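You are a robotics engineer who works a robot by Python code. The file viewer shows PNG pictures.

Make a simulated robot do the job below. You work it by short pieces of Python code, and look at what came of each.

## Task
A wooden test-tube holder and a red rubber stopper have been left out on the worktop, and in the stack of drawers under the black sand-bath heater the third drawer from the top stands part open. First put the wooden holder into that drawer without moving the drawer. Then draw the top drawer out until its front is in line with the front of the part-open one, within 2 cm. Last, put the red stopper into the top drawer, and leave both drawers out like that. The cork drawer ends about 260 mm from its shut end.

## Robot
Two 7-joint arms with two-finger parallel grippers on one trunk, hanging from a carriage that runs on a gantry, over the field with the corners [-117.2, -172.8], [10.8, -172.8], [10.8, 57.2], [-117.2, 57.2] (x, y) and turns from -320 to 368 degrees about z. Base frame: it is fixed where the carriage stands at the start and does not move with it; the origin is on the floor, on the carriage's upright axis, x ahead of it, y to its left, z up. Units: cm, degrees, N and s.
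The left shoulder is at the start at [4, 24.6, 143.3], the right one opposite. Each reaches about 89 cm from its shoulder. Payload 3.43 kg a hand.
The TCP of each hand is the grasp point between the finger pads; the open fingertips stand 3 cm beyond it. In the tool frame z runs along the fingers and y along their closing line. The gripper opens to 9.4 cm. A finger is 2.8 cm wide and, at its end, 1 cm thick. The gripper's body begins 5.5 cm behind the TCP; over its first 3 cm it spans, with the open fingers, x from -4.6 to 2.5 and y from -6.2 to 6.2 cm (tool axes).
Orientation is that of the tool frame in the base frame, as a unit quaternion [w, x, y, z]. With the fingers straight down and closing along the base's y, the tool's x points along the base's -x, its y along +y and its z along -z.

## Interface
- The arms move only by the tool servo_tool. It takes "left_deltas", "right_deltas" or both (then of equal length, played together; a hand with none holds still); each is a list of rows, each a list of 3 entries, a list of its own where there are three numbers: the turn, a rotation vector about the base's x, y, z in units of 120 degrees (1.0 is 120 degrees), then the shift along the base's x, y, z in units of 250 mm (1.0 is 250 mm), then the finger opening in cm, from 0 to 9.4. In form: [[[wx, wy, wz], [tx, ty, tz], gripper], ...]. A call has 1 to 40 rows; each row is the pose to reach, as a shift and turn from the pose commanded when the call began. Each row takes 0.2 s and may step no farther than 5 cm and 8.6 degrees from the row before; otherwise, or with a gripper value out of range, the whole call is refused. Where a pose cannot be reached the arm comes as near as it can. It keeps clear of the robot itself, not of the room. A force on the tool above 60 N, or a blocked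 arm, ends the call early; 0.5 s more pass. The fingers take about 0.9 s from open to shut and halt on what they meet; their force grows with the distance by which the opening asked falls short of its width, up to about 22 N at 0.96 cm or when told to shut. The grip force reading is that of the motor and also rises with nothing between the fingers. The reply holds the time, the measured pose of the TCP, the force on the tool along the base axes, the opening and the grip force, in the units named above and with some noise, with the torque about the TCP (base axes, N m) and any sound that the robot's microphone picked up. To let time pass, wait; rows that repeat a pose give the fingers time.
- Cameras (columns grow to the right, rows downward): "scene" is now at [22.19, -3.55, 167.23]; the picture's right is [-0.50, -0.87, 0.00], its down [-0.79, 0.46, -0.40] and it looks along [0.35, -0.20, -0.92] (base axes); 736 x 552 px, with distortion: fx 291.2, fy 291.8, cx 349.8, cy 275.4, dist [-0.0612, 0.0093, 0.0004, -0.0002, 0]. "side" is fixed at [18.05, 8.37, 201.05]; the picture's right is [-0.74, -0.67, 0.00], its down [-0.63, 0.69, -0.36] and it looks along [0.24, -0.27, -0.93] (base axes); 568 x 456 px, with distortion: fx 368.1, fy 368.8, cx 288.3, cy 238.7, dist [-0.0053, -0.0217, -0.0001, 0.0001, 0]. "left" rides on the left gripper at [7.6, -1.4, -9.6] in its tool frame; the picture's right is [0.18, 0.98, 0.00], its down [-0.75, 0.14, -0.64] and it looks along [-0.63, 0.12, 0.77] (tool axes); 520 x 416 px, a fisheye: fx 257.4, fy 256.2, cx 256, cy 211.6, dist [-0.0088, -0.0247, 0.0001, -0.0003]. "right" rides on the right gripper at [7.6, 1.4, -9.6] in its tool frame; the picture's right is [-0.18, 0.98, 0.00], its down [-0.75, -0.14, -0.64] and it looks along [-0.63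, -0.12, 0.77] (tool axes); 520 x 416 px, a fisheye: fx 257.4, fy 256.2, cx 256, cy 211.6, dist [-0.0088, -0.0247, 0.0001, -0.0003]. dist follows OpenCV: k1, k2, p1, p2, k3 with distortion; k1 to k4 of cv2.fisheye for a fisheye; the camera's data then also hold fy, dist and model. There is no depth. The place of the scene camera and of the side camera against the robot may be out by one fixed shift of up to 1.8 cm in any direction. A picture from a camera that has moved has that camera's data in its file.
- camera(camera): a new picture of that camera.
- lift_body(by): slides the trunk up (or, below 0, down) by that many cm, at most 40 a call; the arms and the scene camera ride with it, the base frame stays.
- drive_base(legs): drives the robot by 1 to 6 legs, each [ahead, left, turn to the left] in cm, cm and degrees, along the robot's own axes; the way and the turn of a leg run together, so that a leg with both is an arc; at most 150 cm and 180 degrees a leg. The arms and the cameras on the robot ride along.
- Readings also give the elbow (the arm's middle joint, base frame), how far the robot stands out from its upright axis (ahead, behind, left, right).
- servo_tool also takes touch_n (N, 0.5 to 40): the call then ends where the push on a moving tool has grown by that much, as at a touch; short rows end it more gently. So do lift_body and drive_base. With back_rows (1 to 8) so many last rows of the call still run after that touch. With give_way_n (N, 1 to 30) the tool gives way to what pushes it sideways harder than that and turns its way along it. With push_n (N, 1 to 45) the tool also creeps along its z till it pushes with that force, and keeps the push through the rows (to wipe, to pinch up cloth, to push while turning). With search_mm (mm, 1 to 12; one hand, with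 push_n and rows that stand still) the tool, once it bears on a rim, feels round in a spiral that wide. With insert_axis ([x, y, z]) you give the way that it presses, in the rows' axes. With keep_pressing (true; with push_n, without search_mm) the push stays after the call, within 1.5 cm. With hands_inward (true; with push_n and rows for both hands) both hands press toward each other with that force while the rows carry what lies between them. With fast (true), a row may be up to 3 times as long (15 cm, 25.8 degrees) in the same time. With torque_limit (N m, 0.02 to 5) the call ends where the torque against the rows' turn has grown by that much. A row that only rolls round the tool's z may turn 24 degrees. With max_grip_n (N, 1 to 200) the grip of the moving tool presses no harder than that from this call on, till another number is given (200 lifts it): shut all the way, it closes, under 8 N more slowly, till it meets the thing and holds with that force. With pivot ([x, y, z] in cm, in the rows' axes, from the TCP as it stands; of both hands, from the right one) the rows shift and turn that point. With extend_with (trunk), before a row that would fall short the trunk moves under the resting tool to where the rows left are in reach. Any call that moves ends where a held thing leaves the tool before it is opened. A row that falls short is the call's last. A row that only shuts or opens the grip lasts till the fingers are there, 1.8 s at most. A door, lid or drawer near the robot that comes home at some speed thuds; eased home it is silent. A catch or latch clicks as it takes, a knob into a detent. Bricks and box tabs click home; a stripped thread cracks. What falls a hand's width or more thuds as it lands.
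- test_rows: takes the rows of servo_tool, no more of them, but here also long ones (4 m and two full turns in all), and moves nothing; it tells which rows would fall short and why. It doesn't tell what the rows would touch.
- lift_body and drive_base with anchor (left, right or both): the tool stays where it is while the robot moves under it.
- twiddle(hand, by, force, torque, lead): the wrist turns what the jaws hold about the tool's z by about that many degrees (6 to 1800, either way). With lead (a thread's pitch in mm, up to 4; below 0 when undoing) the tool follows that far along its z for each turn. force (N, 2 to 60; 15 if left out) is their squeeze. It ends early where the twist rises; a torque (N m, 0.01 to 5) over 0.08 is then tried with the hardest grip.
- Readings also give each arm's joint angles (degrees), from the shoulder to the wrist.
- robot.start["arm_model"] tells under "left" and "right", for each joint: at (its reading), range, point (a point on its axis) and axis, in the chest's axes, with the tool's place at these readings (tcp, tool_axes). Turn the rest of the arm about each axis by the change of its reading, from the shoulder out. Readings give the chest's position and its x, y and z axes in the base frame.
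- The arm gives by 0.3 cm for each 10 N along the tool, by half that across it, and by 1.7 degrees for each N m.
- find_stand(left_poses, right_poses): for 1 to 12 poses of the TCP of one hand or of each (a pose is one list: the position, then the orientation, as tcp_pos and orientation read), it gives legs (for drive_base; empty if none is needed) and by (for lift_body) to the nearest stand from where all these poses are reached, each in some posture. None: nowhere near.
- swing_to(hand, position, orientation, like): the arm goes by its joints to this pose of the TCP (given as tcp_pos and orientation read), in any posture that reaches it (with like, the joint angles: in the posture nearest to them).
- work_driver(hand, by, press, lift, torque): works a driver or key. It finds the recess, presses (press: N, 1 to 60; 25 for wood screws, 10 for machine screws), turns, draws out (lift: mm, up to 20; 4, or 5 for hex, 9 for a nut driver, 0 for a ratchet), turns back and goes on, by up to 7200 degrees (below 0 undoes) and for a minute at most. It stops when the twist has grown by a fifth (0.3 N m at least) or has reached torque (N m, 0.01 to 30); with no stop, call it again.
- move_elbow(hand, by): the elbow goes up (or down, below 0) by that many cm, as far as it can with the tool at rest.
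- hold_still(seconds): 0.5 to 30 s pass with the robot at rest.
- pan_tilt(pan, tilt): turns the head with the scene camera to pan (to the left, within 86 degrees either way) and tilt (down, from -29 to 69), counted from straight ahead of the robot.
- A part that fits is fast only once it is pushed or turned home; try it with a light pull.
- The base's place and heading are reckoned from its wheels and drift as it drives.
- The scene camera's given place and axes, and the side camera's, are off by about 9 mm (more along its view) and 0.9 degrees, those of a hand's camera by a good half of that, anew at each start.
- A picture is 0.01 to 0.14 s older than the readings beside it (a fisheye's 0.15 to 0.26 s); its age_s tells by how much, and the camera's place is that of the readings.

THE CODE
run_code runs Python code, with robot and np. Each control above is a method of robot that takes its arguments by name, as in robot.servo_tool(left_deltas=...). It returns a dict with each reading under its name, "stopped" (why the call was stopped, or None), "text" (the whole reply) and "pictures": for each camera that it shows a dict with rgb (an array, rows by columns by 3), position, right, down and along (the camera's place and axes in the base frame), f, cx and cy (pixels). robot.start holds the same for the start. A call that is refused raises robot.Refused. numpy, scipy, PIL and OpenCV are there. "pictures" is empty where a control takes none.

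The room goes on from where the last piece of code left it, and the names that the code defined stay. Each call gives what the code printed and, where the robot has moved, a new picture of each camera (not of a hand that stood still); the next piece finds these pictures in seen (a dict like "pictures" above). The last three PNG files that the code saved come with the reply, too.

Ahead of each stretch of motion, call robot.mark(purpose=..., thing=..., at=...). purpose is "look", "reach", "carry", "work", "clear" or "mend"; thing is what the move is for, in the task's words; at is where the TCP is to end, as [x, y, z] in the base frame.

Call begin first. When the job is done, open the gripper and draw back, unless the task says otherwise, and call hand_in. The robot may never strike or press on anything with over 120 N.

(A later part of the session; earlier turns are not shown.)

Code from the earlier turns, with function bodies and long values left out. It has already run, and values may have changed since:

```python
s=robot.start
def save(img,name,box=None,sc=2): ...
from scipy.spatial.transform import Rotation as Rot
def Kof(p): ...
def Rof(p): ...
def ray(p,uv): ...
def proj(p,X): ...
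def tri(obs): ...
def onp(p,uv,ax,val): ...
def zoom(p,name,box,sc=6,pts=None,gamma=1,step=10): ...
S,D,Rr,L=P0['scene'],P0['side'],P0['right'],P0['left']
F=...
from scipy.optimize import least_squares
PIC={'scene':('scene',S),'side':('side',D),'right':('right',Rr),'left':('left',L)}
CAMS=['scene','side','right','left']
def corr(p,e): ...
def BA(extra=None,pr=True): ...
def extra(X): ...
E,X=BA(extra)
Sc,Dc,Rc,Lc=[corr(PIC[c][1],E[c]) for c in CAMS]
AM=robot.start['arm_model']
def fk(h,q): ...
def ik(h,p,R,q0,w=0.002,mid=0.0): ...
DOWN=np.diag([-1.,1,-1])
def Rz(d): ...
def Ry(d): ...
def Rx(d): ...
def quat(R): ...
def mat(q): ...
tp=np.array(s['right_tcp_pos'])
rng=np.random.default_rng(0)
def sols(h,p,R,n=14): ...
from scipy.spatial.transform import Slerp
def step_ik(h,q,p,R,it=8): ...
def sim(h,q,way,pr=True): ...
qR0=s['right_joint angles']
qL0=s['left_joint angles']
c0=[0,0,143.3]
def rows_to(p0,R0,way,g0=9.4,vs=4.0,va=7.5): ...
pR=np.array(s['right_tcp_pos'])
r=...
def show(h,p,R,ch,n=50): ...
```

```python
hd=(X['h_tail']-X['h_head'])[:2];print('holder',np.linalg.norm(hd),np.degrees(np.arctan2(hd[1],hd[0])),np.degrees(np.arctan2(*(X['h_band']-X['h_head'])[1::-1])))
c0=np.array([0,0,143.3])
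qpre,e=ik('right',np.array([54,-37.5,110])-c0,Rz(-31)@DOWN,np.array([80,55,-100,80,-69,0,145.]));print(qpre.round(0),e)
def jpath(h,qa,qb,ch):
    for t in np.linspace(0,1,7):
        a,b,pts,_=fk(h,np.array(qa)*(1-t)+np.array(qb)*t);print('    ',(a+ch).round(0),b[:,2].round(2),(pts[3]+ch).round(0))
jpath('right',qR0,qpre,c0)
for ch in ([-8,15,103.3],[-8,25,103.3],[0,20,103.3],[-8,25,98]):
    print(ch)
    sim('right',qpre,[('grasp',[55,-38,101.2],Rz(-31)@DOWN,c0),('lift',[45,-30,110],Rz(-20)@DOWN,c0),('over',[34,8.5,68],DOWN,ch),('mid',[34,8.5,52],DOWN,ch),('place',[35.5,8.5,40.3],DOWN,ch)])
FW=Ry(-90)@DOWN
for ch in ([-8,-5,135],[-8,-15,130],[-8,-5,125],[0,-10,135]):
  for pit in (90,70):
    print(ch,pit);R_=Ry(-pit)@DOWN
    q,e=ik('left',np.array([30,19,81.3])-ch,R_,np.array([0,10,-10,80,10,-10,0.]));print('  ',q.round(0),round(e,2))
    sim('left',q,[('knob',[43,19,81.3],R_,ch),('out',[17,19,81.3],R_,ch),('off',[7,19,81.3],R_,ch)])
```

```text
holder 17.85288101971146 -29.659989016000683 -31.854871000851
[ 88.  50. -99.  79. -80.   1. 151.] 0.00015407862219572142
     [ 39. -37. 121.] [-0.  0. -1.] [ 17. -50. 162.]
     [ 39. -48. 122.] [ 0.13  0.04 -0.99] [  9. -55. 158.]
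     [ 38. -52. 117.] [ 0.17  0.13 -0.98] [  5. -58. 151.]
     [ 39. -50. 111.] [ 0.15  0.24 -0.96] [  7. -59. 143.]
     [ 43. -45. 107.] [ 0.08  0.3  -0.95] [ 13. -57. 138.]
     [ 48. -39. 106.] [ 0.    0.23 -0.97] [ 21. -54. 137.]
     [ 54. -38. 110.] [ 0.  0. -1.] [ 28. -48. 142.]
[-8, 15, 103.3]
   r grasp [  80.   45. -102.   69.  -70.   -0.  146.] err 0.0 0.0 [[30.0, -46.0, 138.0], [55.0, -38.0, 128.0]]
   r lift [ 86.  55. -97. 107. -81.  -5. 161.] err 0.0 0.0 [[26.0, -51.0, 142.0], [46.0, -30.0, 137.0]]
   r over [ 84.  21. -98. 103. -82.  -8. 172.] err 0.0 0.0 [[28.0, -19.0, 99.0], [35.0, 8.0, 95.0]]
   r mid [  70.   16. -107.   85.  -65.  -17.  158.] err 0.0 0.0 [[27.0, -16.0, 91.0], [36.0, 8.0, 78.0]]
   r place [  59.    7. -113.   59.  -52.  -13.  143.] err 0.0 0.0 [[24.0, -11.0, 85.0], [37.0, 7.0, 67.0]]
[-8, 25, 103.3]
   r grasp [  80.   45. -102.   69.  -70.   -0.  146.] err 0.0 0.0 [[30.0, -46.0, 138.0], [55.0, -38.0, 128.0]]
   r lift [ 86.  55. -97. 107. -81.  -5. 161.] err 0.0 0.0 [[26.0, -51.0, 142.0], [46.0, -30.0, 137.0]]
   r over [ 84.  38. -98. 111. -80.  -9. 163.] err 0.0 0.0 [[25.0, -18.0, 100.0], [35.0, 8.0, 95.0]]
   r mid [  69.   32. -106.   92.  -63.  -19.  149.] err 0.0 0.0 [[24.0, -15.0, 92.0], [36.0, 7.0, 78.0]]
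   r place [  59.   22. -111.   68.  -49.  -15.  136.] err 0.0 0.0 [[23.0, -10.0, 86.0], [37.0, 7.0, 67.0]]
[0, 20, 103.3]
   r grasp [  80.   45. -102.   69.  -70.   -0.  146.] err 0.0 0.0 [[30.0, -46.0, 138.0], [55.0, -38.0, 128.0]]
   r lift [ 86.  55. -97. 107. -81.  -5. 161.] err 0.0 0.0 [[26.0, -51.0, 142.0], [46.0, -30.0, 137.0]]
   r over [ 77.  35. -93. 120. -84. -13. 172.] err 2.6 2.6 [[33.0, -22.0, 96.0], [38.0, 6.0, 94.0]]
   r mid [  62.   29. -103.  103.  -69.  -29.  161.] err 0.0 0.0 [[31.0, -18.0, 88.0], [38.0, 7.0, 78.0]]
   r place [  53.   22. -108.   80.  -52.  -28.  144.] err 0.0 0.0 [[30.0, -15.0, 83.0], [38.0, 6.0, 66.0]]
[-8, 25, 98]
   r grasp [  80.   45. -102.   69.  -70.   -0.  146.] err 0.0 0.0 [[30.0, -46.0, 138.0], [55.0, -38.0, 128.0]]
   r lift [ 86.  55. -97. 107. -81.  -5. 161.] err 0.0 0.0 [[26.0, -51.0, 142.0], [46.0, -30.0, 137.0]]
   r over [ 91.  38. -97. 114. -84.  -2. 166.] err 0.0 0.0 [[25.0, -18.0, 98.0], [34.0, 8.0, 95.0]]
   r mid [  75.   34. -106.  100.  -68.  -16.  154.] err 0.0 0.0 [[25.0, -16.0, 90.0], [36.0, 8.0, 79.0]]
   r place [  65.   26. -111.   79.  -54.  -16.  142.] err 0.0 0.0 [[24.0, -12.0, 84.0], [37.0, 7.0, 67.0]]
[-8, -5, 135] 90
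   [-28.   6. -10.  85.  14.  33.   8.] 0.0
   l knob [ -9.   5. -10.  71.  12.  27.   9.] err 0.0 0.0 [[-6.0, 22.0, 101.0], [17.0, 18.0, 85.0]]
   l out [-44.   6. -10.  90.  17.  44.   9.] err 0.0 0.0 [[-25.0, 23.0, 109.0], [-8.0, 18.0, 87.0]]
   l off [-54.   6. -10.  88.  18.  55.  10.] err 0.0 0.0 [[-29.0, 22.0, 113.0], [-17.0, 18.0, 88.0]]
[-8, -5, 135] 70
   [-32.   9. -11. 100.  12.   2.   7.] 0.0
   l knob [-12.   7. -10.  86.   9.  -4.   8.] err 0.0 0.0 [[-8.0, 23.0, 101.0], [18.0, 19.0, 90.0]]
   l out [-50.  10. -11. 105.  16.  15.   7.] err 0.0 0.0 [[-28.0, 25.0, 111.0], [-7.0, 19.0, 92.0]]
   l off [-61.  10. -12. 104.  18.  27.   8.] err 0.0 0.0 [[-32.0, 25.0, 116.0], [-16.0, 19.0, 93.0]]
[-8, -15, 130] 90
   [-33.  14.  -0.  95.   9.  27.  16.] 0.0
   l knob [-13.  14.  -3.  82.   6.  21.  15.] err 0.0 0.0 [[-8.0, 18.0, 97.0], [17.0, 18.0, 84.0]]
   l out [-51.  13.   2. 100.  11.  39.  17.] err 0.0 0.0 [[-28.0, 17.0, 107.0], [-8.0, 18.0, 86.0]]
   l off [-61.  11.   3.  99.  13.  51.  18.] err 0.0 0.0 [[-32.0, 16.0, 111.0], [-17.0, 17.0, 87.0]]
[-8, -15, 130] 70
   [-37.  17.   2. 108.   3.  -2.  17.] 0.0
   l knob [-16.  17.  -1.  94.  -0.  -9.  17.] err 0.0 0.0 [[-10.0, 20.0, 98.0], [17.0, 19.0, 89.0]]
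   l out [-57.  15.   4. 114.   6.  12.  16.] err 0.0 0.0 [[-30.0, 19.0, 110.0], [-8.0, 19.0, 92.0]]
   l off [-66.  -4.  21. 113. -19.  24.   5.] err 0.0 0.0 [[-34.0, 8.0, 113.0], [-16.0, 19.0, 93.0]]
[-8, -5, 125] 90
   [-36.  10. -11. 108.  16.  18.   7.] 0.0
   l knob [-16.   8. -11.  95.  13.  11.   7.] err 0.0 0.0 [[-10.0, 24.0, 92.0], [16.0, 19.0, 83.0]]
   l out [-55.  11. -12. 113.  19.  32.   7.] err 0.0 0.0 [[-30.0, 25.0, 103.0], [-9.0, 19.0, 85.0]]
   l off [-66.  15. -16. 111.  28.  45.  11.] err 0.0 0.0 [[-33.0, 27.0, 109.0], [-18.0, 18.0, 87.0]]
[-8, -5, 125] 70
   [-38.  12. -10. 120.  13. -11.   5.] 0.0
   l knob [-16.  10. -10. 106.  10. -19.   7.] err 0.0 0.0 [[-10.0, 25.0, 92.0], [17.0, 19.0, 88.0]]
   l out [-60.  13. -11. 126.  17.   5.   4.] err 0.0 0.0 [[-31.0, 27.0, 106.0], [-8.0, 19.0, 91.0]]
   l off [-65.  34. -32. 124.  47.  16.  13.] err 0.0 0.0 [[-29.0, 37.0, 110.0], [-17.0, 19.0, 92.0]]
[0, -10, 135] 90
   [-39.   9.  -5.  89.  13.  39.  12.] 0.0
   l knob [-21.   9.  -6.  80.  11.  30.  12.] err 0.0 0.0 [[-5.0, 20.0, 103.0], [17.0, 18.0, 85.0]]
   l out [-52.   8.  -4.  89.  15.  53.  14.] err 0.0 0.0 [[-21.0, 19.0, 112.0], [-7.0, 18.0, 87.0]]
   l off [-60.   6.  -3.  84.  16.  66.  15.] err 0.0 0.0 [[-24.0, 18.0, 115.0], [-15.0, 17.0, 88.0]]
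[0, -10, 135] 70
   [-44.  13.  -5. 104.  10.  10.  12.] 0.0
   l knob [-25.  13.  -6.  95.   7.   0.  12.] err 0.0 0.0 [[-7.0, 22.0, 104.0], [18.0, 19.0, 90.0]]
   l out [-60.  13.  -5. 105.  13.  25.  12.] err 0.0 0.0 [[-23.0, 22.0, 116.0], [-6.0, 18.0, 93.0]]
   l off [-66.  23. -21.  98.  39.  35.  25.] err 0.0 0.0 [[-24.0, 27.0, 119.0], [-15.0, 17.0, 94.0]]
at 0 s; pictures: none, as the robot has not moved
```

```python
robot.mark(purpose="reach",thing="wooden test-tube holder",at=[54.8,-38,101.3])
RG=Rz(-31.5)@DOWN
r=robot.swing_to(hand='right',position=[54.6,-37.9,111],orientation=quat(RG),like=[88,50,-99,80,-79,1,150]);print(r['text'])
```

```text
clock: 4.8
left_tcp_pos: [57.47, 6.67, 121.64]
left_orientation: [0.0, 0.0, 1.0, 0.0]
left_ft_force: [-0.1, -0.3, 0.2]
left_ft_torque: [0.0, -0.02, 0.01]
left_width: 9.41
left_grasp_force: 0.1
left_joint angles: [103.1, 9.4, -104.4, 67.5, -83.7, 16.6, 147.5]
left_elbow: [37.11, 27.14, 150.46]
right_tcp_pos: [54.52, -37.92, 110.95]
right_orientation: [0.001, 0.27, 0.963, 0.001]
right_ft_force: [0.1, -1.0, 0.3]
right_ft_torque: [-0.01, -0.02, -0.04]
right_width: 9.4
right_grasp_force: 0.0
right_joint angles: [90.6, 49.2, -101.4, 78.3, -79.4, 2.6, 150.6]
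right_elbow: [28.81, -48.17, 143.37]
trunk travel left (down, up): [-58.6, 19.5]
robot x, y, heading: [0.48, -0.19, 0.1]
stands out: [62.8, 9.4, 35.0, 55.6]
chest position: [0.04, 0.02, 143.23]
chest axes: [[1.0, 0.0, 0.0], [0.0, 1.0, 0.0], [0.0, 0.0, 1.0]]
head pan, tilt: [-29.9, 66.3]
at 5 s; pictures: scene, right, side
```

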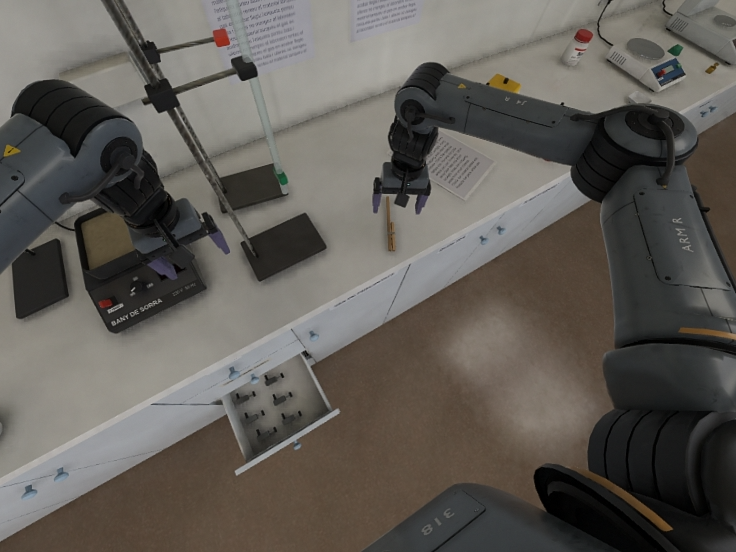

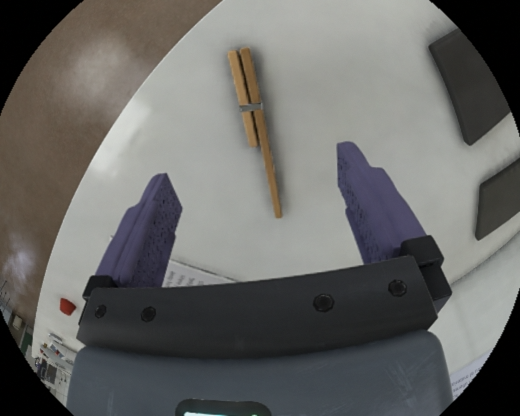

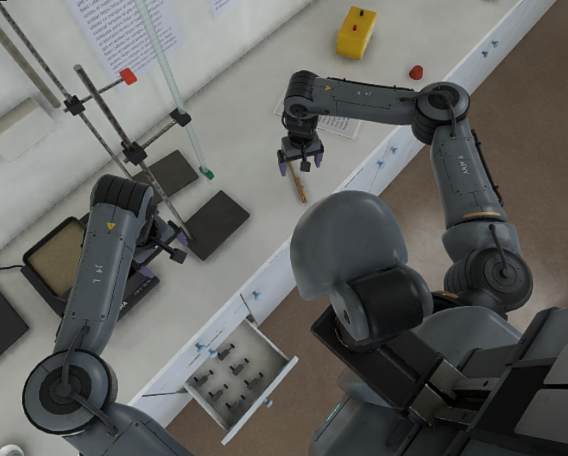

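```python
P1=dict(seen);R1=P1['right']
ks=['h_tail','h_band','h_short','h_head','b_nr','b_fr']
pp=proj(corr(R1,E['right']),[X[k] for k in ks]);print(dict(zip(ks,pp.round(1).tolist())))
zoom(R1,'a.png',(190,35,320,230),6,pp)
zoom(R1,'b.png',(400,10,520,160),6,pp)
zoom(R1,'c.png',(30,270,110,340),10)
```

```text
{'h_tail': [279.2, 216.7], 'h_band': [252.1, 107.3], 'h_short': [253.8, 146.3], 'h_head': [240.5, 49.5], 'b_nr': [437.1, 49.6], 'b_fr': [470.8, 146.6]}
at 5 s; pictures: a.png, b.png, c.png
```

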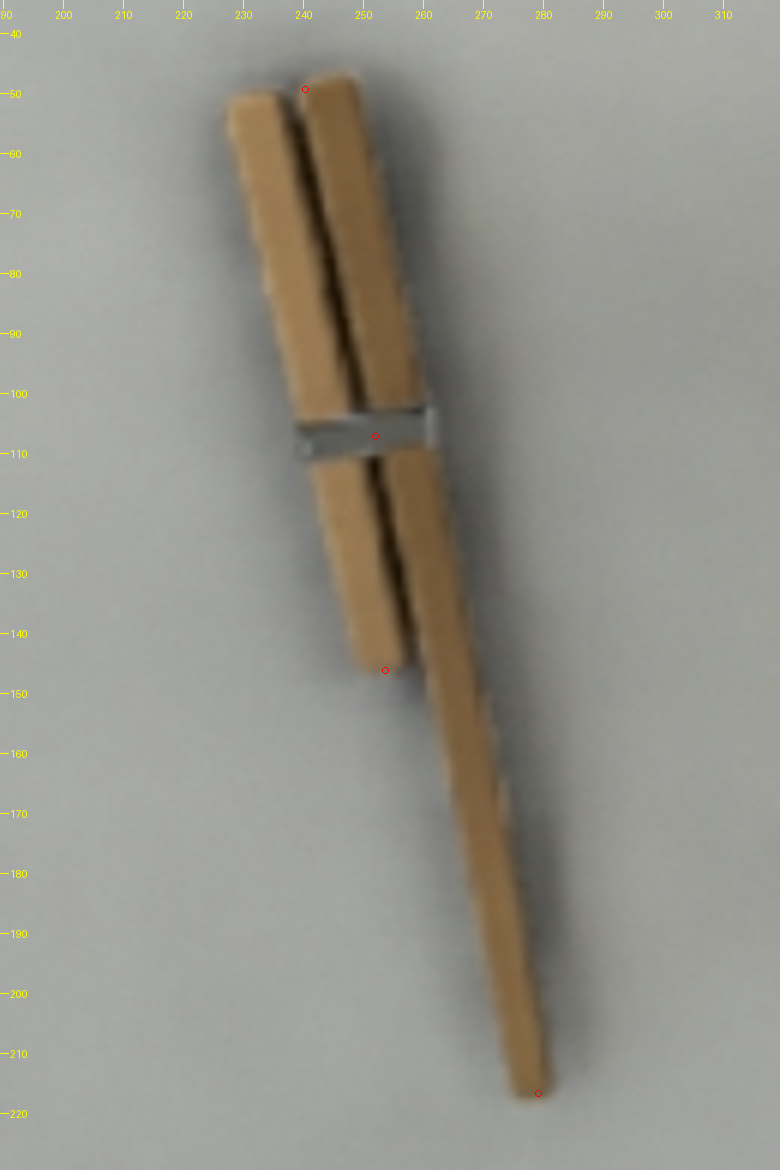

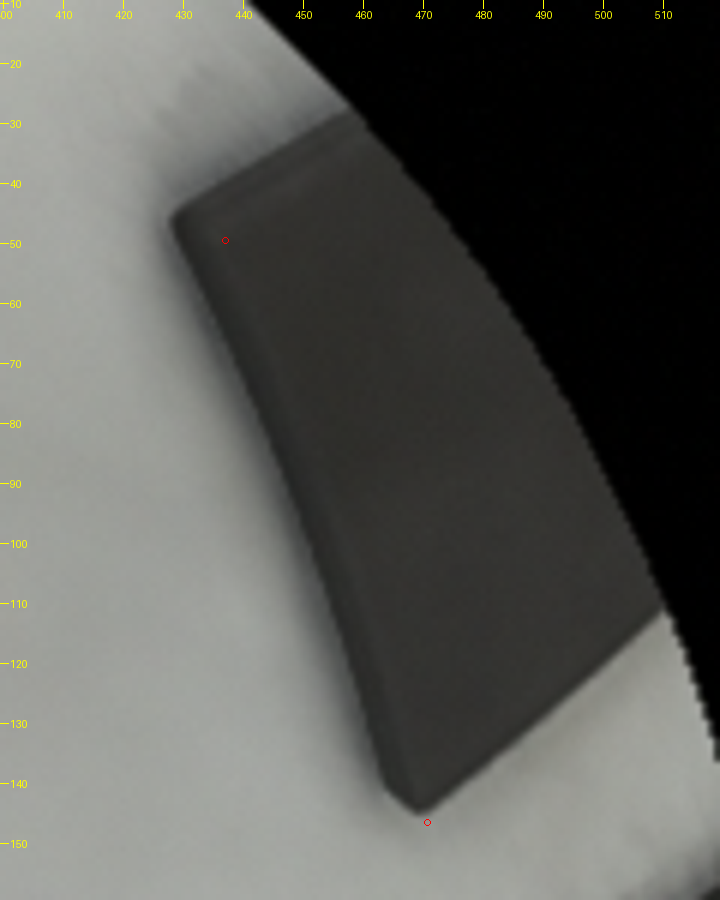

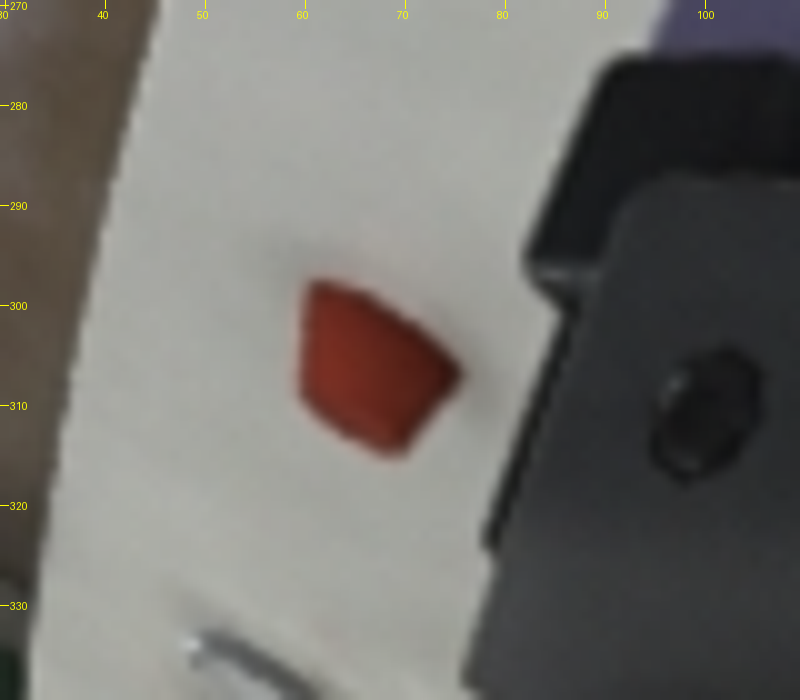

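```python
PIC['r1']=('right',R1)
F['h_tail']['r1']=(278.2,217.7);F['h_band']['r1']=(250.3,106.8);F['h_short']['r1']=(253.2,146.5);F['h_head']['r1']=(237.5,48.6)
F['b_fr']['r1']=(469.3,145.5);F['b_nr']['r1']=(432.5,48)
F['stop']=dict(right=(27.2,234),r1=(66.5,306),side=(415.8,72))
E,X=BA(extra)
Sc,Dc,Rc,Lc=[corr(PIC[c][1],E[c]) for c in CAMS];R1c=corr(R1,E['right'])
print('stopper base',tri([(Rc,(29.7,230.3)),(R1c,(68.2,302))]),'top',tri([(Rc,(24,239)),(R1c,(64.6,312))]))
print(np.linalg.norm(ray(R1c,(60.3,297.3))[1]-ray(R1c,(76,307))[1])*np.linalg.norm(X['stop']-R1c['position']),np.linalg.norm(ray(R1c,(59.3,308.7))[1]-ray(R1c,(70,315.3))[1])*np.linalg.norm(X['stop']-R1c['position']))
# fingertips in the hand camera
for E_ in (np.zeros(6),E['right']):
    print(proj(corr(Rr,E_),[tp+[-1.4,-4.7,-3],tp+[1.4,-4.7,-3],tp+[-1.4,4.7,-3],tp+[1.4,4.7,-3]]).round(1).tolist())
zoom(Rr,'a.png',(120,120,420,260),4)
```

```text
cost 37.87096476798338
scene [ 1.23 -1.19 -0.05 -0.14  0.87 -0.12]
side [ 0.73 -0.62 -0.32 -0.23  0.19  0.14]
right [ 0.16  0.05  0.31  0.01 -0.22  0.11]
left [ 0.15 -0.19 -0.35  0.07 -0.17 -0.18]
knob1 [44.21 18.92 81.44] [0.28 0.4  0.53] [0.1, 0.2, 0.1]
knob2 [44.17 18.93 61.41] [0.29 0.41 0.68] [0.2, 0.2, 0.7]
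knobdoor [44.14 -5.86 74.18] [0.24 0.28 0.56] [0.2, 0.6, 0.3]
knob3 [17.81 18.87 41.4 ] [0.38 0.48 0.98] [0.2, 0.3]
c1 [44.85 13.12 38.4 ] [0.34 0.45 0.85] [0.2, 0.1, 0.2]
c2 [36.26 13.33 38.41] [0.34 0.45 0.85] [0.1, 0.2, 0.1]
c3 [27.83 13.27 38.4 ] [0.34 0.45 0.85] [0.2, 0.1, 0.1]
c4 [43.93 26.53 38.4 ] [0.37 0.53 0.85] [0.2, 0.1, 0.1]
c5 [35.44 26.3  38.4 ] [0.36 0.53 0.85] [0.2, 0.1, 0.1]
c6 [27.35 24.49 38.4 ] [0.37 0.52 0.85] [0.3, 0.2, 0.2]
fr_r [21.89 -1.55 51.87] [0.33 0.37 1.51] [0.7, 0.7]
fr_l [21.94 39.18 51.87] [0.39 0.7  1.51] [0.3, 0.3]
h_tail [ 64.47 -43.33  99.  ] [0.22 0.17 0.4 ] [0.3, 0.3, 0.0, 0.8, 0.6]
h_band [ 53.24 -37.15  99.24] [0.14 0.14 0.37] [0.2, 0.1, 0.1, 0.1]
h_short [ 56.21 -39.54  99.19] [0.15 0.14 0.39] [0.3, 0.4, 0.1, 0.2]
h_head [ 48.81 -34.45  99.06] [0.14 0.15 0.34] [0.3, 0.3, 0.2, 0.1]
rod [64.58 -2.38 99.81] [0.24 0.25 0.36] [0.6, 0.7, 1.1, 0.6]
b_fl [70.82 -0.04 99.54] [0.3  0.26 0.4 ] [0.6, 0.3, 0.5]
b_fr [ 70.65 -19.63  99.82] [0.23 0.2  0.34] [0.1, 0.3, 0.2, 0.2]
b_nl [58.25  0.04 99.57] [0.23 0.25 0.38] [0.4, 0.5, 1.1, 0.4]
b_nr [ 58.23 -19.73  99.65] [0.18 0.2  0.33] [0.4, 0.9, 1.8, 0.4]
heat [62.62 12.23 99.49] [0.29 0.33 0.45] [0.3, 0.2, 0.1]
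red [ 67.24  32.6  105.92] [0.5  0.62 0.68] [0.2, 0.1]
pap1 [ 86.29 -72.24  98.71] [0.5  0.54 0.59] [0.2, 0.1]
pap2 [ 79.24 -52.54  98.93] [0.44 0.4  0.59] [0.2, 0.2]
kA [ 44.33 -77.79  74.18] [0.22 0.46 0.6 ] [0.1, 0.3, 0.3]
kB [ 44.28 -86.64  74.18] [0.24 0.54 0.59] [0.1, 0.1]
wall_r [22.77  1.76 46.88] [0.33 0.38 0.81] [0.6, 0.4, 1.6]
wall_l [22.7  36.31 46.88] [0.39 0.59 0.81] [0.4, 0.4, 0.1]
stop [  53.46 -101.07   98.91] [0.2  0.53 0.46] [0.2, 0.1, 0.1]
stopper base (array([  53.39, -100.6 ,   97.71]), [0.09, 0.09]) top (array([  53.54, -101.15,  100.72]), [0.02, 0.02])
4.954615960917438 3.354020873304604
[[173.7, 170.2], [189.1, 206.6], [336.3, 143.1], [337.0, 184.3]]
[[170.4, 168.9], [186.4, 205.8], [336.0, 140.5], [337.0, 182.8]]
at 5 s; pictures: a.png
```

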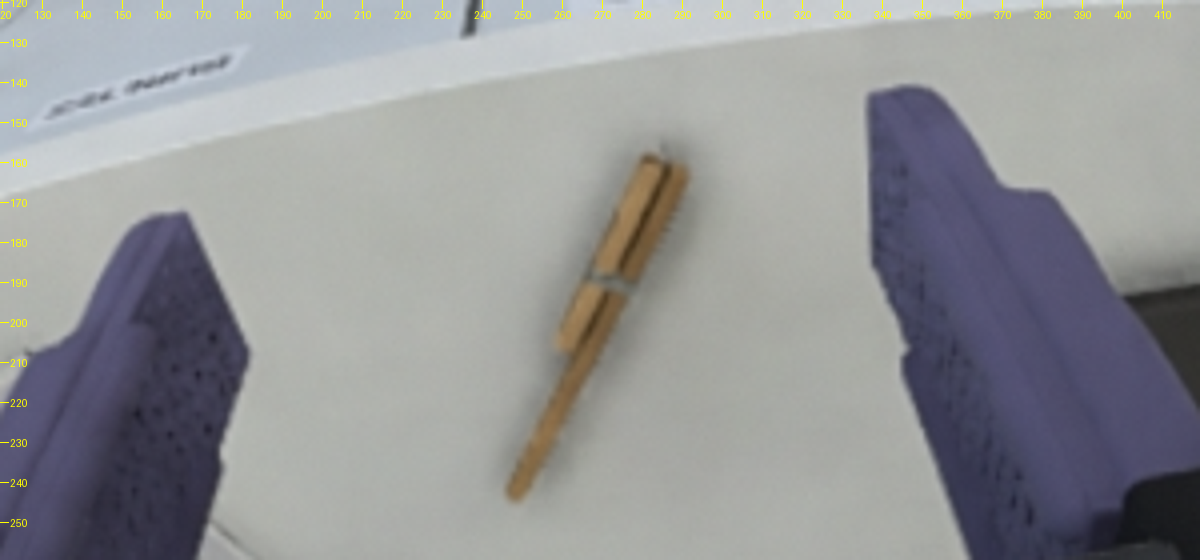

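```python
from scipy.ndimage import gaussian_filter1d
ST=r
def pose(h): return np.array(ST[h+'_tcp_pos'],float),mat(ST[h+'_orientation'])
def path(h,way,g0,vs=3.5,va=6.5,n=None,sm=0.06):
    p0,R0=pose(h)
    W=[np.r_[0,0,0,0,0,0,g0]]+[np.r_[np.degrees(Rot.from_matrix(R@R0.T).as_rotvec()),np.array(p,float)-p0,g] for p,R,g in way]
    W=np.array(W);d=np.diff(W,axis=0)
    c=np.maximum(np.maximum(np.linalg.norm(d[:,:3],axis=1)/va,np.linalg.norm(d[:,3:6],axis=1)/vs),1e-3);u=np.r_[0,np.cumsum(c)]
    N=400;uu=np.linspace(0,u[-1],N);Dn=np.array([np.interp(uu,u,W[:,i]) for i in range(7)]).T
    if sm and len(way)>1:
        ext=np.r_[2*Dn[0]-Dn[:0:-1],Dn,2*Dn[-1]-Dn[-2::-1]];Dn=gaussian_filter1d(ext,sm*N,axis=0)[N-1:2*N-1]
    if n is None: n=max(2,int(np.ceil(u[-1]*1.25))+1)
    v=np.minimum(1,np.minimum(np.arange(n)+.7,n-np.arange(n)-.3)/max(1,n*.22));t=np.cumsum(v)/v.sum()
    O=np.array([np.interp(t*u[-1],uu,Dn[:,i]) for i in range(7)]).T
    return [[(o[:3]/120).tolist(),(o[3:6]/25).tolist(),float(np.clip(o[6],0,9.4))] for o in O]
def rep(r,hs=('right',)):
    global ST;ST=r
    print('t',r['clock'],'stopped',r['stopped'],'chest',r['chest position'],'base',r['robot x, y, heading'],[l for l in r['text'].split('\n') if 'sound' in l.lower() or 'hear' in l.lower()])
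    for h in hs: print('  ',h,r[h+'_tcp_pos'],r[h+'_orientation'],'F',r[h+'_ft_force'],'w',r[h+'_width'],r[h+'_grasp_force'],r[h+'_joint angles'],r[h+'_elbow'])
def go(h,way,g0,vs=3.5,n=None,sm=.06,**k):
    r=robot.servo_tool(**{h+'_deltas':path(h,way,g0,vs=vs,n=n,sm=sm)},**k);rep(r,(h,));return r
def grip(h,g,n=2,**k):
    r=robot.servo_tool(**{h+'_deltas':[[[0,0,0],[0,0,0],g]]*n},**k);rep(r,(h,));return r
u=np.array([np.cos(np.radians(-31.5)),np.sin(np.radians(-31.5))]);G=X['h_band'][:2]+1.6*u;print(G)
robot.mark(purpose="reach",thing="wooden test-tube holder",at=[float(G[0]),float(G[1]),101.2])
r=go('right',[([*G,102.3],RG,4.5)],9.4,vs=2.2)
r=go('right',[([*G,101.2],RG,4.5)],4.5,n=3,touch_n=3)
```

```text
[ 54.60522158 -37.98205601]
t 6.5 stopped None chest [-0.02, 0.03, 143.3] base [0.48, -0.19, 0.1] []
   right [54.65, -37.8, 102.47] [-0.003, 0.274, 0.962, -0.002] F [0.4, -0.1, -0.5] w 4.51 0.0 [85.1, 44.8, -109.5, 71.8, -67.3, 3.8, 150.1] [29.9, -46.15, 140.0]
t 7.5 stopped None chest [-0.03, 0.03, 143.3] base [0.48, -0.19, 0.1] []
   right [54.55, -38.07, 101.06] [0.001, 0.271, 0.963, 0.002] F [-0.3, -0.3, -0.1] w 4.51 0.1 [83.6, 45.0, -109.5, 71.4, -65.5, 3.3, 149.2] [29.89, -46.45, 139.35]
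at 8 s; pictures: scene, right, side
```

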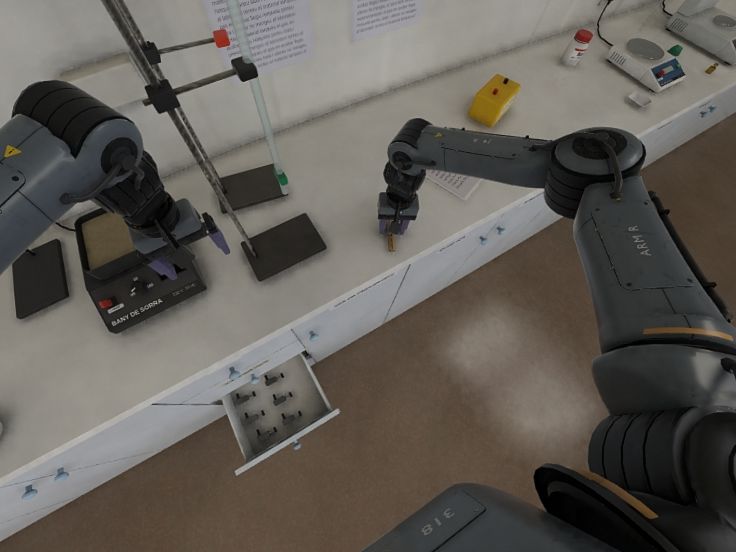

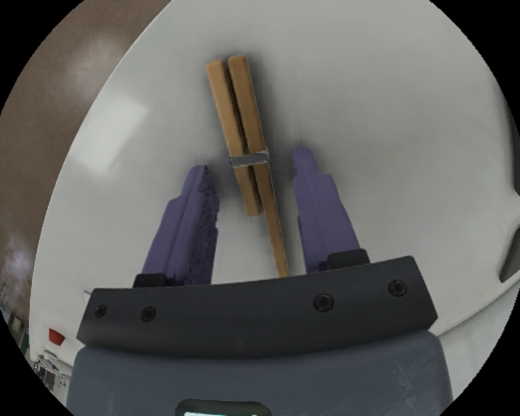

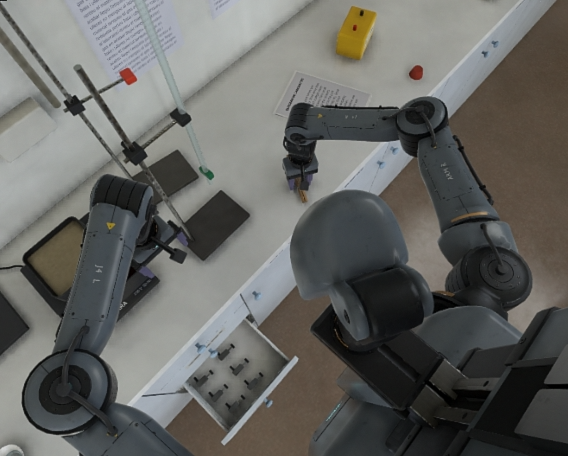

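```python
P2=dict(seen);R2c=corr(P2['right'],E['right'])
a=tri([(R2c,(249.7,159.3)),(R1c,(250.3,106.8)),(Rc,(272.3,189.8))]);print(a)
print(tri([(R2c,(253.5,215.5)),(R1c,(253.2,146.5))]))
if a[0][2]>98.7:
    r=grip('right',0,3)
```

```text
(array([ 53.35, -37.15,  99.14]), [0.11, 0.08, 0.03])
(array([ 56.19, -39.43,  99.38]), [0.05, 0.05])
t 8.8 stopped None chest [-0.02, 0.03, 143.3] base [0.48, -0.19, 0.1] []
   right [54.57, -38.06, 101.07] [0.001, 0.271, 0.963, 0.002] F [-0.3, 0.2, 0.3] w 1.91 21.8 [83.6, 45.0, -109.5, 71.4, -65.5, 3.3, 149.2] [29.71, -46.33, 139.35]
at 9 s; pictures: scene, right, side
```

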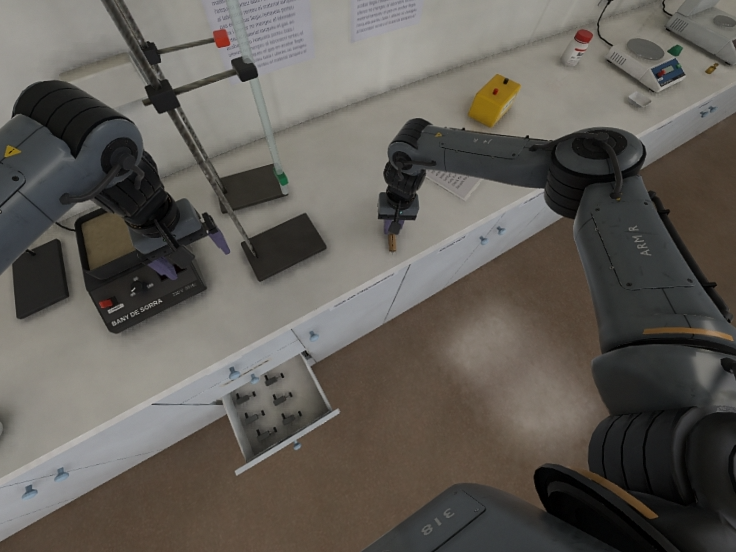

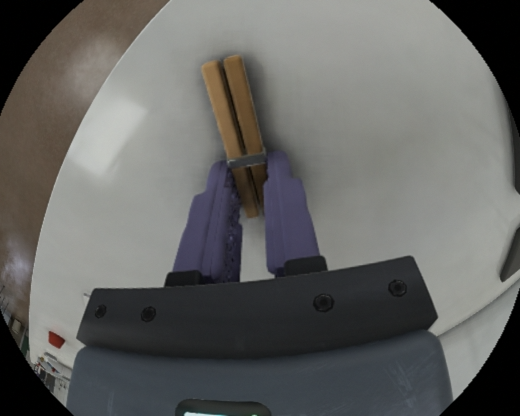

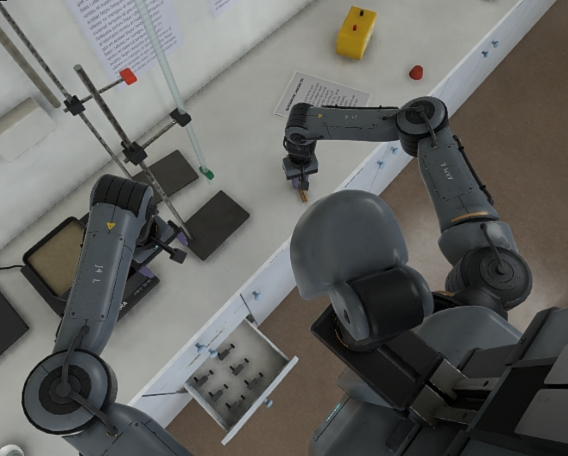

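```python
qL=np.array(ST['left_joint angles']);qR=np.array(ST['right_joint angles'])
chB=np.array([-11,25,143.3])
qready,e=ik('left',np.array([38,26,-53.]),FW,np.array([-25,8,-8,85,12,30,8.]));print(qready.round(0),e)
for t in np.linspace(0,1,11):
    a,b,pts,_=fk('left',qL*(1-t)+qready*t);print((a+chB).round(0),b[:,2].round(2),(pts[3]+chB).round(0))
o=sim('left',qL,[('back',[40,22,112],DOWN,c0)]);q1=o[-1][0]
for t in np.linspace(0,1,11):
    a,b,pts,_=fk('left',q1*(1-t)+qready*t);print((a+chB).round(0),b[:,2].round(2),(pts[3]+chB).round(0))
print('servo only')
o=sim('left',qL,[('back',[38,20,112],DOWN,c0),('a',[30,26,95],Ry(-30)@DOWN,c0),('b',[36,26,90.3],FW,c0),('knob',[43,19,81.3],FW,[-11,-7,134]),('out',[17,19,81.3],FW,[-11,-7,134]),('off',[9,19,81.3],FW,[-11,-7,134])])
pL,RL=pose('left')
print(robot.test_rows(left_deltas=rows_to(pL,RL,[([38,20,112],DOWN,9),([30,26,95],Ry(-30)@DOWN,9),([36,26,90.3],FW,9),([54,26,90.3],FW,9),([20,26,90.3],FW,9)],vs=4.9,va=8.5))['text'])
sim('right',qR,[('up',[52,-36,107],Rz(-28)@DOWN,c0),('a',[43,-17,107],DOWN,c0),('mid',[34,8.5,52],DOWN,[-11,25,103.3]),('place',[35.5,8.5,40.3],DOWN,[-11,25,103.3])]);
```

```text
[-29.   7.  -8.  87.  12.  32.   9.] 3.849249751699205e-05
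[ 47.  32. 122.] [ 0. -0. -1.] [ 26.  52. 150.]
[ 42.  22. 115.] [-0.15 -0.31 -0.94] [ 27.  52. 143.]
[ 37.  14. 113.] [-0.28 -0.59 -0.76] [ 26.  52. 136.]
[ 34.   8. 113.] [-0.32 -0.81 -0.49] [ 24.  52. 129.]
[ 33.   4. 115.] [-0.24 -0.95 -0.19] [ 20.  52. 123.]
[ 35.   5. 116.] [-0.05 -1.    0.08] [ 15.  52. 117.]
[ 38.   9. 114.] [ 0.23 -0.94  0.26] [  9.  52. 113.]
[ 40.  16. 110.] [ 0.53 -0.79  0.32] [  2.  52. 111.]
[ 40.  26. 103.] [ 0.79 -0.56  0.26] [ -6.  53. 109.]
[36. 38. 96.] [ 0.95 -0.29  0.14] [-13.  53. 110.]
[27. 51. 90.] [ 1. -0. -0.] [-21.  54. 112.]
   l back [  95.   47. -106.  120.  -78.   -3.  162.] err 0.0 0.0 [[29.0, 48.0, 145.0], [40.0, 22.0, 139.0]]
[ 29.  47. 112.] [ 0.  0. -1.] [ 18.  73. 145.]
[ 28.  37. 110.] [-0.1  -0.28 -0.96] [ 19.  71. 140.]
[ 26.  28. 110.] [-0.18 -0.54 -0.82] [ 20.  69. 134.]
[ 25.  20. 112.] [-0.22 -0.77 -0.6 ] [ 18.  67. 128.]
[ 27.  15. 115.] [-0.17 -0.93 -0.32] [ 16.  65. 123.]
[ 30.  14. 117.] [-0.02 -1.   -0.05] [ 12.  63. 118.]
[ 34.  16. 118.] [ 0.22 -0.96  0.17] [  6.  61. 114.]
[ 38.  21. 114.] [ 0.5  -0.82  0.29] [  0.  59. 111.]
[ 39.  29. 108.] [ 0.76 -0.59  0.28] [ -7.  57. 110.]
[36. 40. 99.] [ 0.94 -0.31  0.17] [-14.  55. 110.]
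[27. 51. 90.] [ 1. -0. -0.] [-21.  54. 112.]
servo only
   l back [  95.   45. -105.  124.  -78.   -4.  168.] err 0.0 0.0 [[30.0, 47.0, 145.0], [38.0, 20.0, 139.0]]
   l a [  69.   62. -139.  129.   11.  -60.  101.] err 0.0 0.0 [[20.0, 54.0, 135.0], [20.0, 33.0, 116.0]]
   l b [  4.  35. -87.  74.  84.  -2.  51.] err 0.0 0.0 [[6.0, 42.0, 114.0], [9.0, 26.0, 90.0]]
   l knob [ 19.  27. -80.  56.  65.  -4.  60.] err 0.0 0.0 [[4.0, 30.0, 104.0], [16.0, 19.0, 81.0]]
   l out [-11.  36. -75.  80.  84.  11.  46.] err 0.0 0.0 [[-12.0, 35.0, 105.0], [-10.0, 18.0, 82.0]]
   l off [-26.  33. -65.  81.  84.  23.  46.] err 0.0 0.0 [[-19.0, 34.0, 106.0], [-17.0, 17.0, 83.0]]
every row is in reach
   r up [  90.   50. -108.   85.  -72.    1.  153.] err 0.0 0.0 [[28.0, -49.0, 142.0], [52.0, -36.0, 134.0]]
   r a [  89.   37. -106.  109.  -74.   -6.  161.] err 0.0 0.0 [[33.0, -42.0, 142.0], [44.0, -17.0, 134.0]]
   r mid [  74.   28. -113.   87.  -59.  -12.  148.] err 0.0 0.0 [[23.0, -13.0, 94.0], [35.0, 8.0, 79.0]]
   r place [  62.   17. -117.   61.  -47.   -7.  137.] err 0.0 0.0 [[22.0, -7.0, 87.0], [36.0, 8.0, 67.0]]
at 9 s; pictures: scene, side
```

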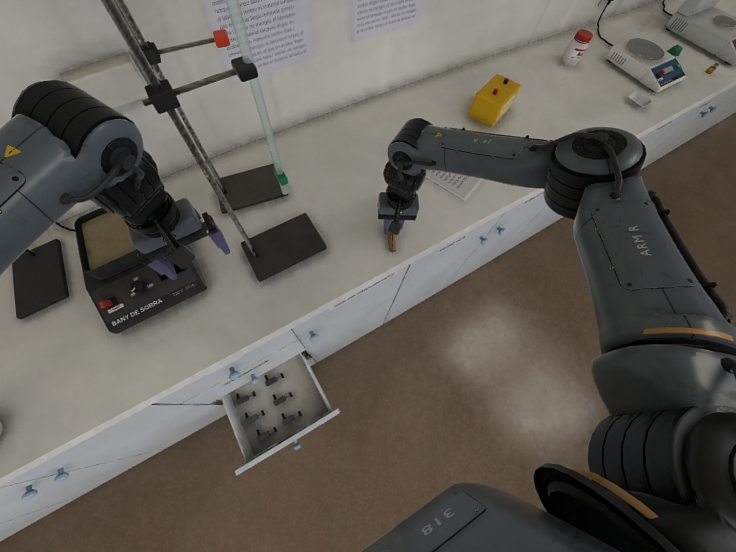

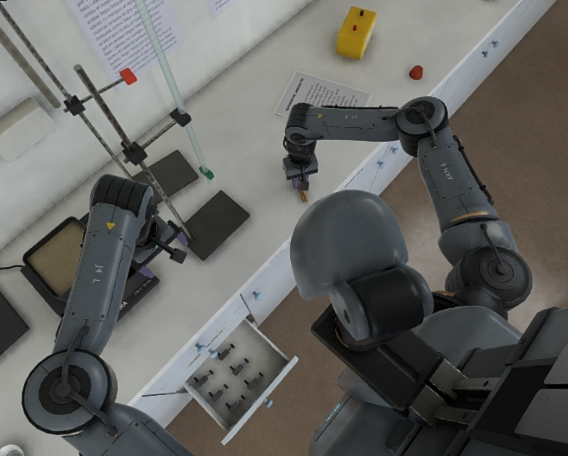

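```python
wl=[([39,19,113],Ry(-8)@DOWN,8.5),([31,26,97],Ry(-42)@DOWN,7),([33,28,91],FW,6)]
rl=path('left',wl,9.4,vs=4.4,va=7.8);n=len(rl)
rr=path('right',[([54.3,-37.9,106],RG,0),([43.5,-17,107],DOWN,0)],0,n=n)
t=robot.test_rows(left_deltas=rl,right_deltas=rr)['text'];print(n,t)
if 'short' not in t:
    robot.mark(purpose="carry",thing="wooden test-tube holder",at=[35,8.3,40.5])
    r=robot.servo_tool(left_deltas=rl,right_deltas=rr);rep(r,('left','right'))
    if r['stopped'] is None and r['right_width']>1.5:
        P3=r['pictures']
        r=robot.drive_base(legs=[[-11,25,0]]);rep(r,('left','right'))
```

```text
21 every row is in reach
t 14.3 stopped None chest [-0.02, 0.03, 143.28] base [0.48, -0.19, 0.1] []
   left [32.97, 27.97, 91.02] [0.707, 0.001, 0.707, -0.001] F [0.5, 0.3, 0.4] w 6.0 0.0 [-2.0, 38.6, -82.3, 78.6, 83.9, 2.9, 49.9] [3.44, 43.34, 114.9]
   right [43.5, -17.08, 107.08] [0.0, -0.001, 1.0, 0.0] F [-0.5, 0.5, -1.6] w 1.91 21.7 [89.1, 36.2, -106.6, 107.5, -73.9, -5.8, 160.7] [33.21, -42.17, 142.03]
t 16.6 stopped None chest [-10.92, 25.55, 143.29] base [-10.86, 25.42, -0.1] []
   left [22.28, 53.59, 90.92] [0.707, 0.001, 0.708, 0.0] F [0.9, -0.1, 0.4] w 6.0 0.0 [-2.0, 38.7, -82.3, 78.7, 83.9, 2.8, 49.9] [-7.53, 68.88, 115.06]
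   right [32.7, 8.38, 107.04] [0.0, -0.001, 1.0, 0.0] F [-0.1, 0.4, 0.1] w 1.91 21.6 [89.1, 36.2, -106.6, 107.6, -73.9, -5.9, 160.8] [22.35, -16.8, 141.65]
at 17 s; pictures: scene, right, left, side
```

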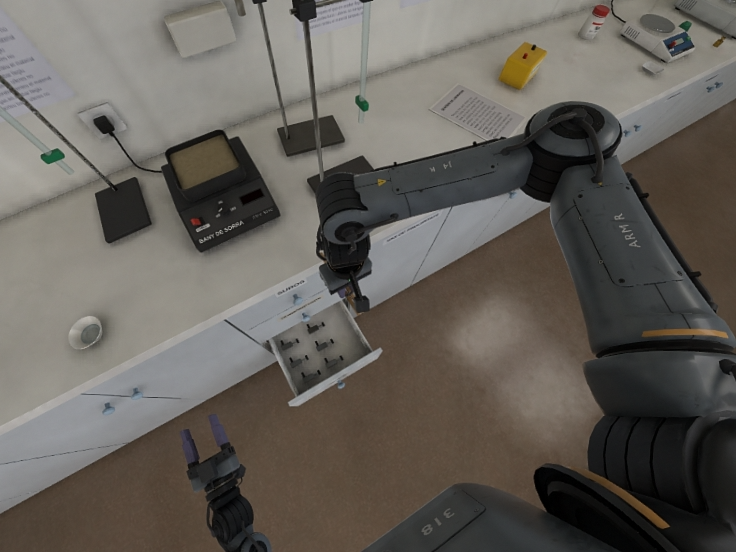

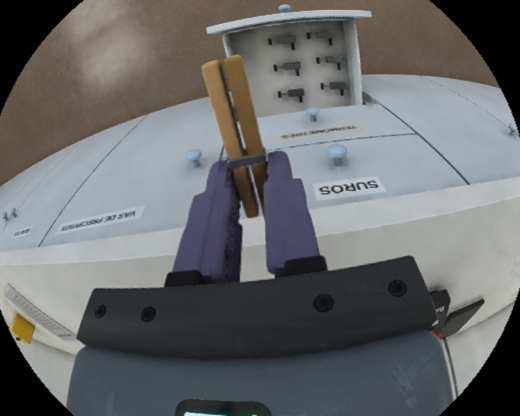

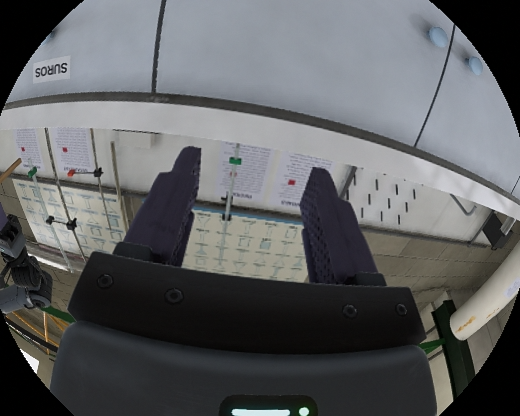

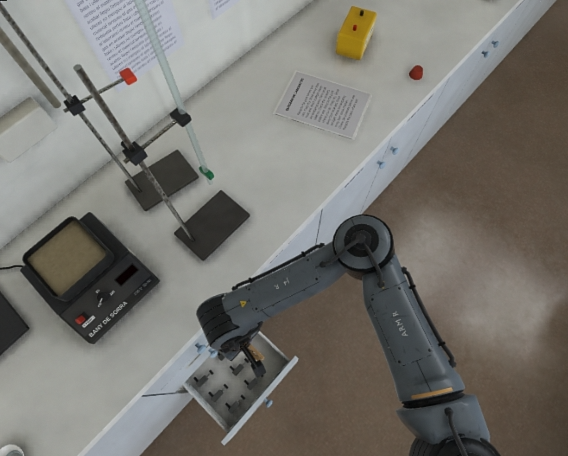

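```python
P4=dict(seen);R4=corr(P4['right'],E['right']);S4=corr(P4['scene'],E['scene'])
ks=['knob1','knob2','knob3','knobdoor','c1','c2','c3','c4','c5','c6','fr_r','fr_l','wall_r','wall_l','red','heat','pap1','pap2']
pp=proj(R4,[X[k] for k in ks]);print(dict(zip(ks,pp.round(1).tolist())))
zoom(R4,'a.png',(175,0,395,180),6,pp)
pp=proj(S4,[X[k] for k in ks]);print(dict(zip(ks,pp.round(1).tolist())))
zoom(S4,'b.png',(180,200,400,420),5,pp,gamma=.8)
print(onp(R4,(400,211),2,98),onp(R4,(120,256),2,98))
```

```text
{'knob1': [335.6, 149.9], 'knob2': [311.8, 110.4], 'knob3': [283.6, 6.1], 'knobdoor': [191.8, 154.2], 'c1': [278.6, 93.1], 'c2': [274.6, 66.6], 'c3': [269.3, 40.3], 'c4': [321.4, 85.0], 'c5': [317.4, 59.0], 'c6': [307.6, 34.4], 'fr_r': [205.4, 32.2], 'fr_l': [370.5, 15.6], 'wall_r': [222.3, 32.0], 'wall_l': [353.9, 18.1], 'red': [432.3, 337.3], 'heat': [315.7, 320.4], 'pap1': [62.3, 340.1], 'pap2': [82.4, 340.3]}
{'knob1': [297.1, 300.7], 'knob2': [305.3, 317.9], 'knob3': [340.7, 385.1], 'knobdoor': [363.9, 274.1], 'c1': [322.5, 323.9], 'c2': [331.2, 340.7], 'c3': [340.7, 357.5], 'c4': [296.7, 340.5], 'c5': [305.9, 357.3], 'c6': [318.3, 371.9], 'fr_r': [380.4, 346.9], 'fr_l': [286.8, 402.3], 'wall_r': [371.1, 351.2], 'wall_l': [295.0, 396.5], 'red': [195.3, 220.5], 'heat': [280.3, 214.8], 'pap1': [457.9, 82.8], 'pap2': [428.5, 108.4]}
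[43.29 22.03 98.  ] [ 44.57 -11.18  98.  ]
at 17 s; pictures: a.png, b.png
```

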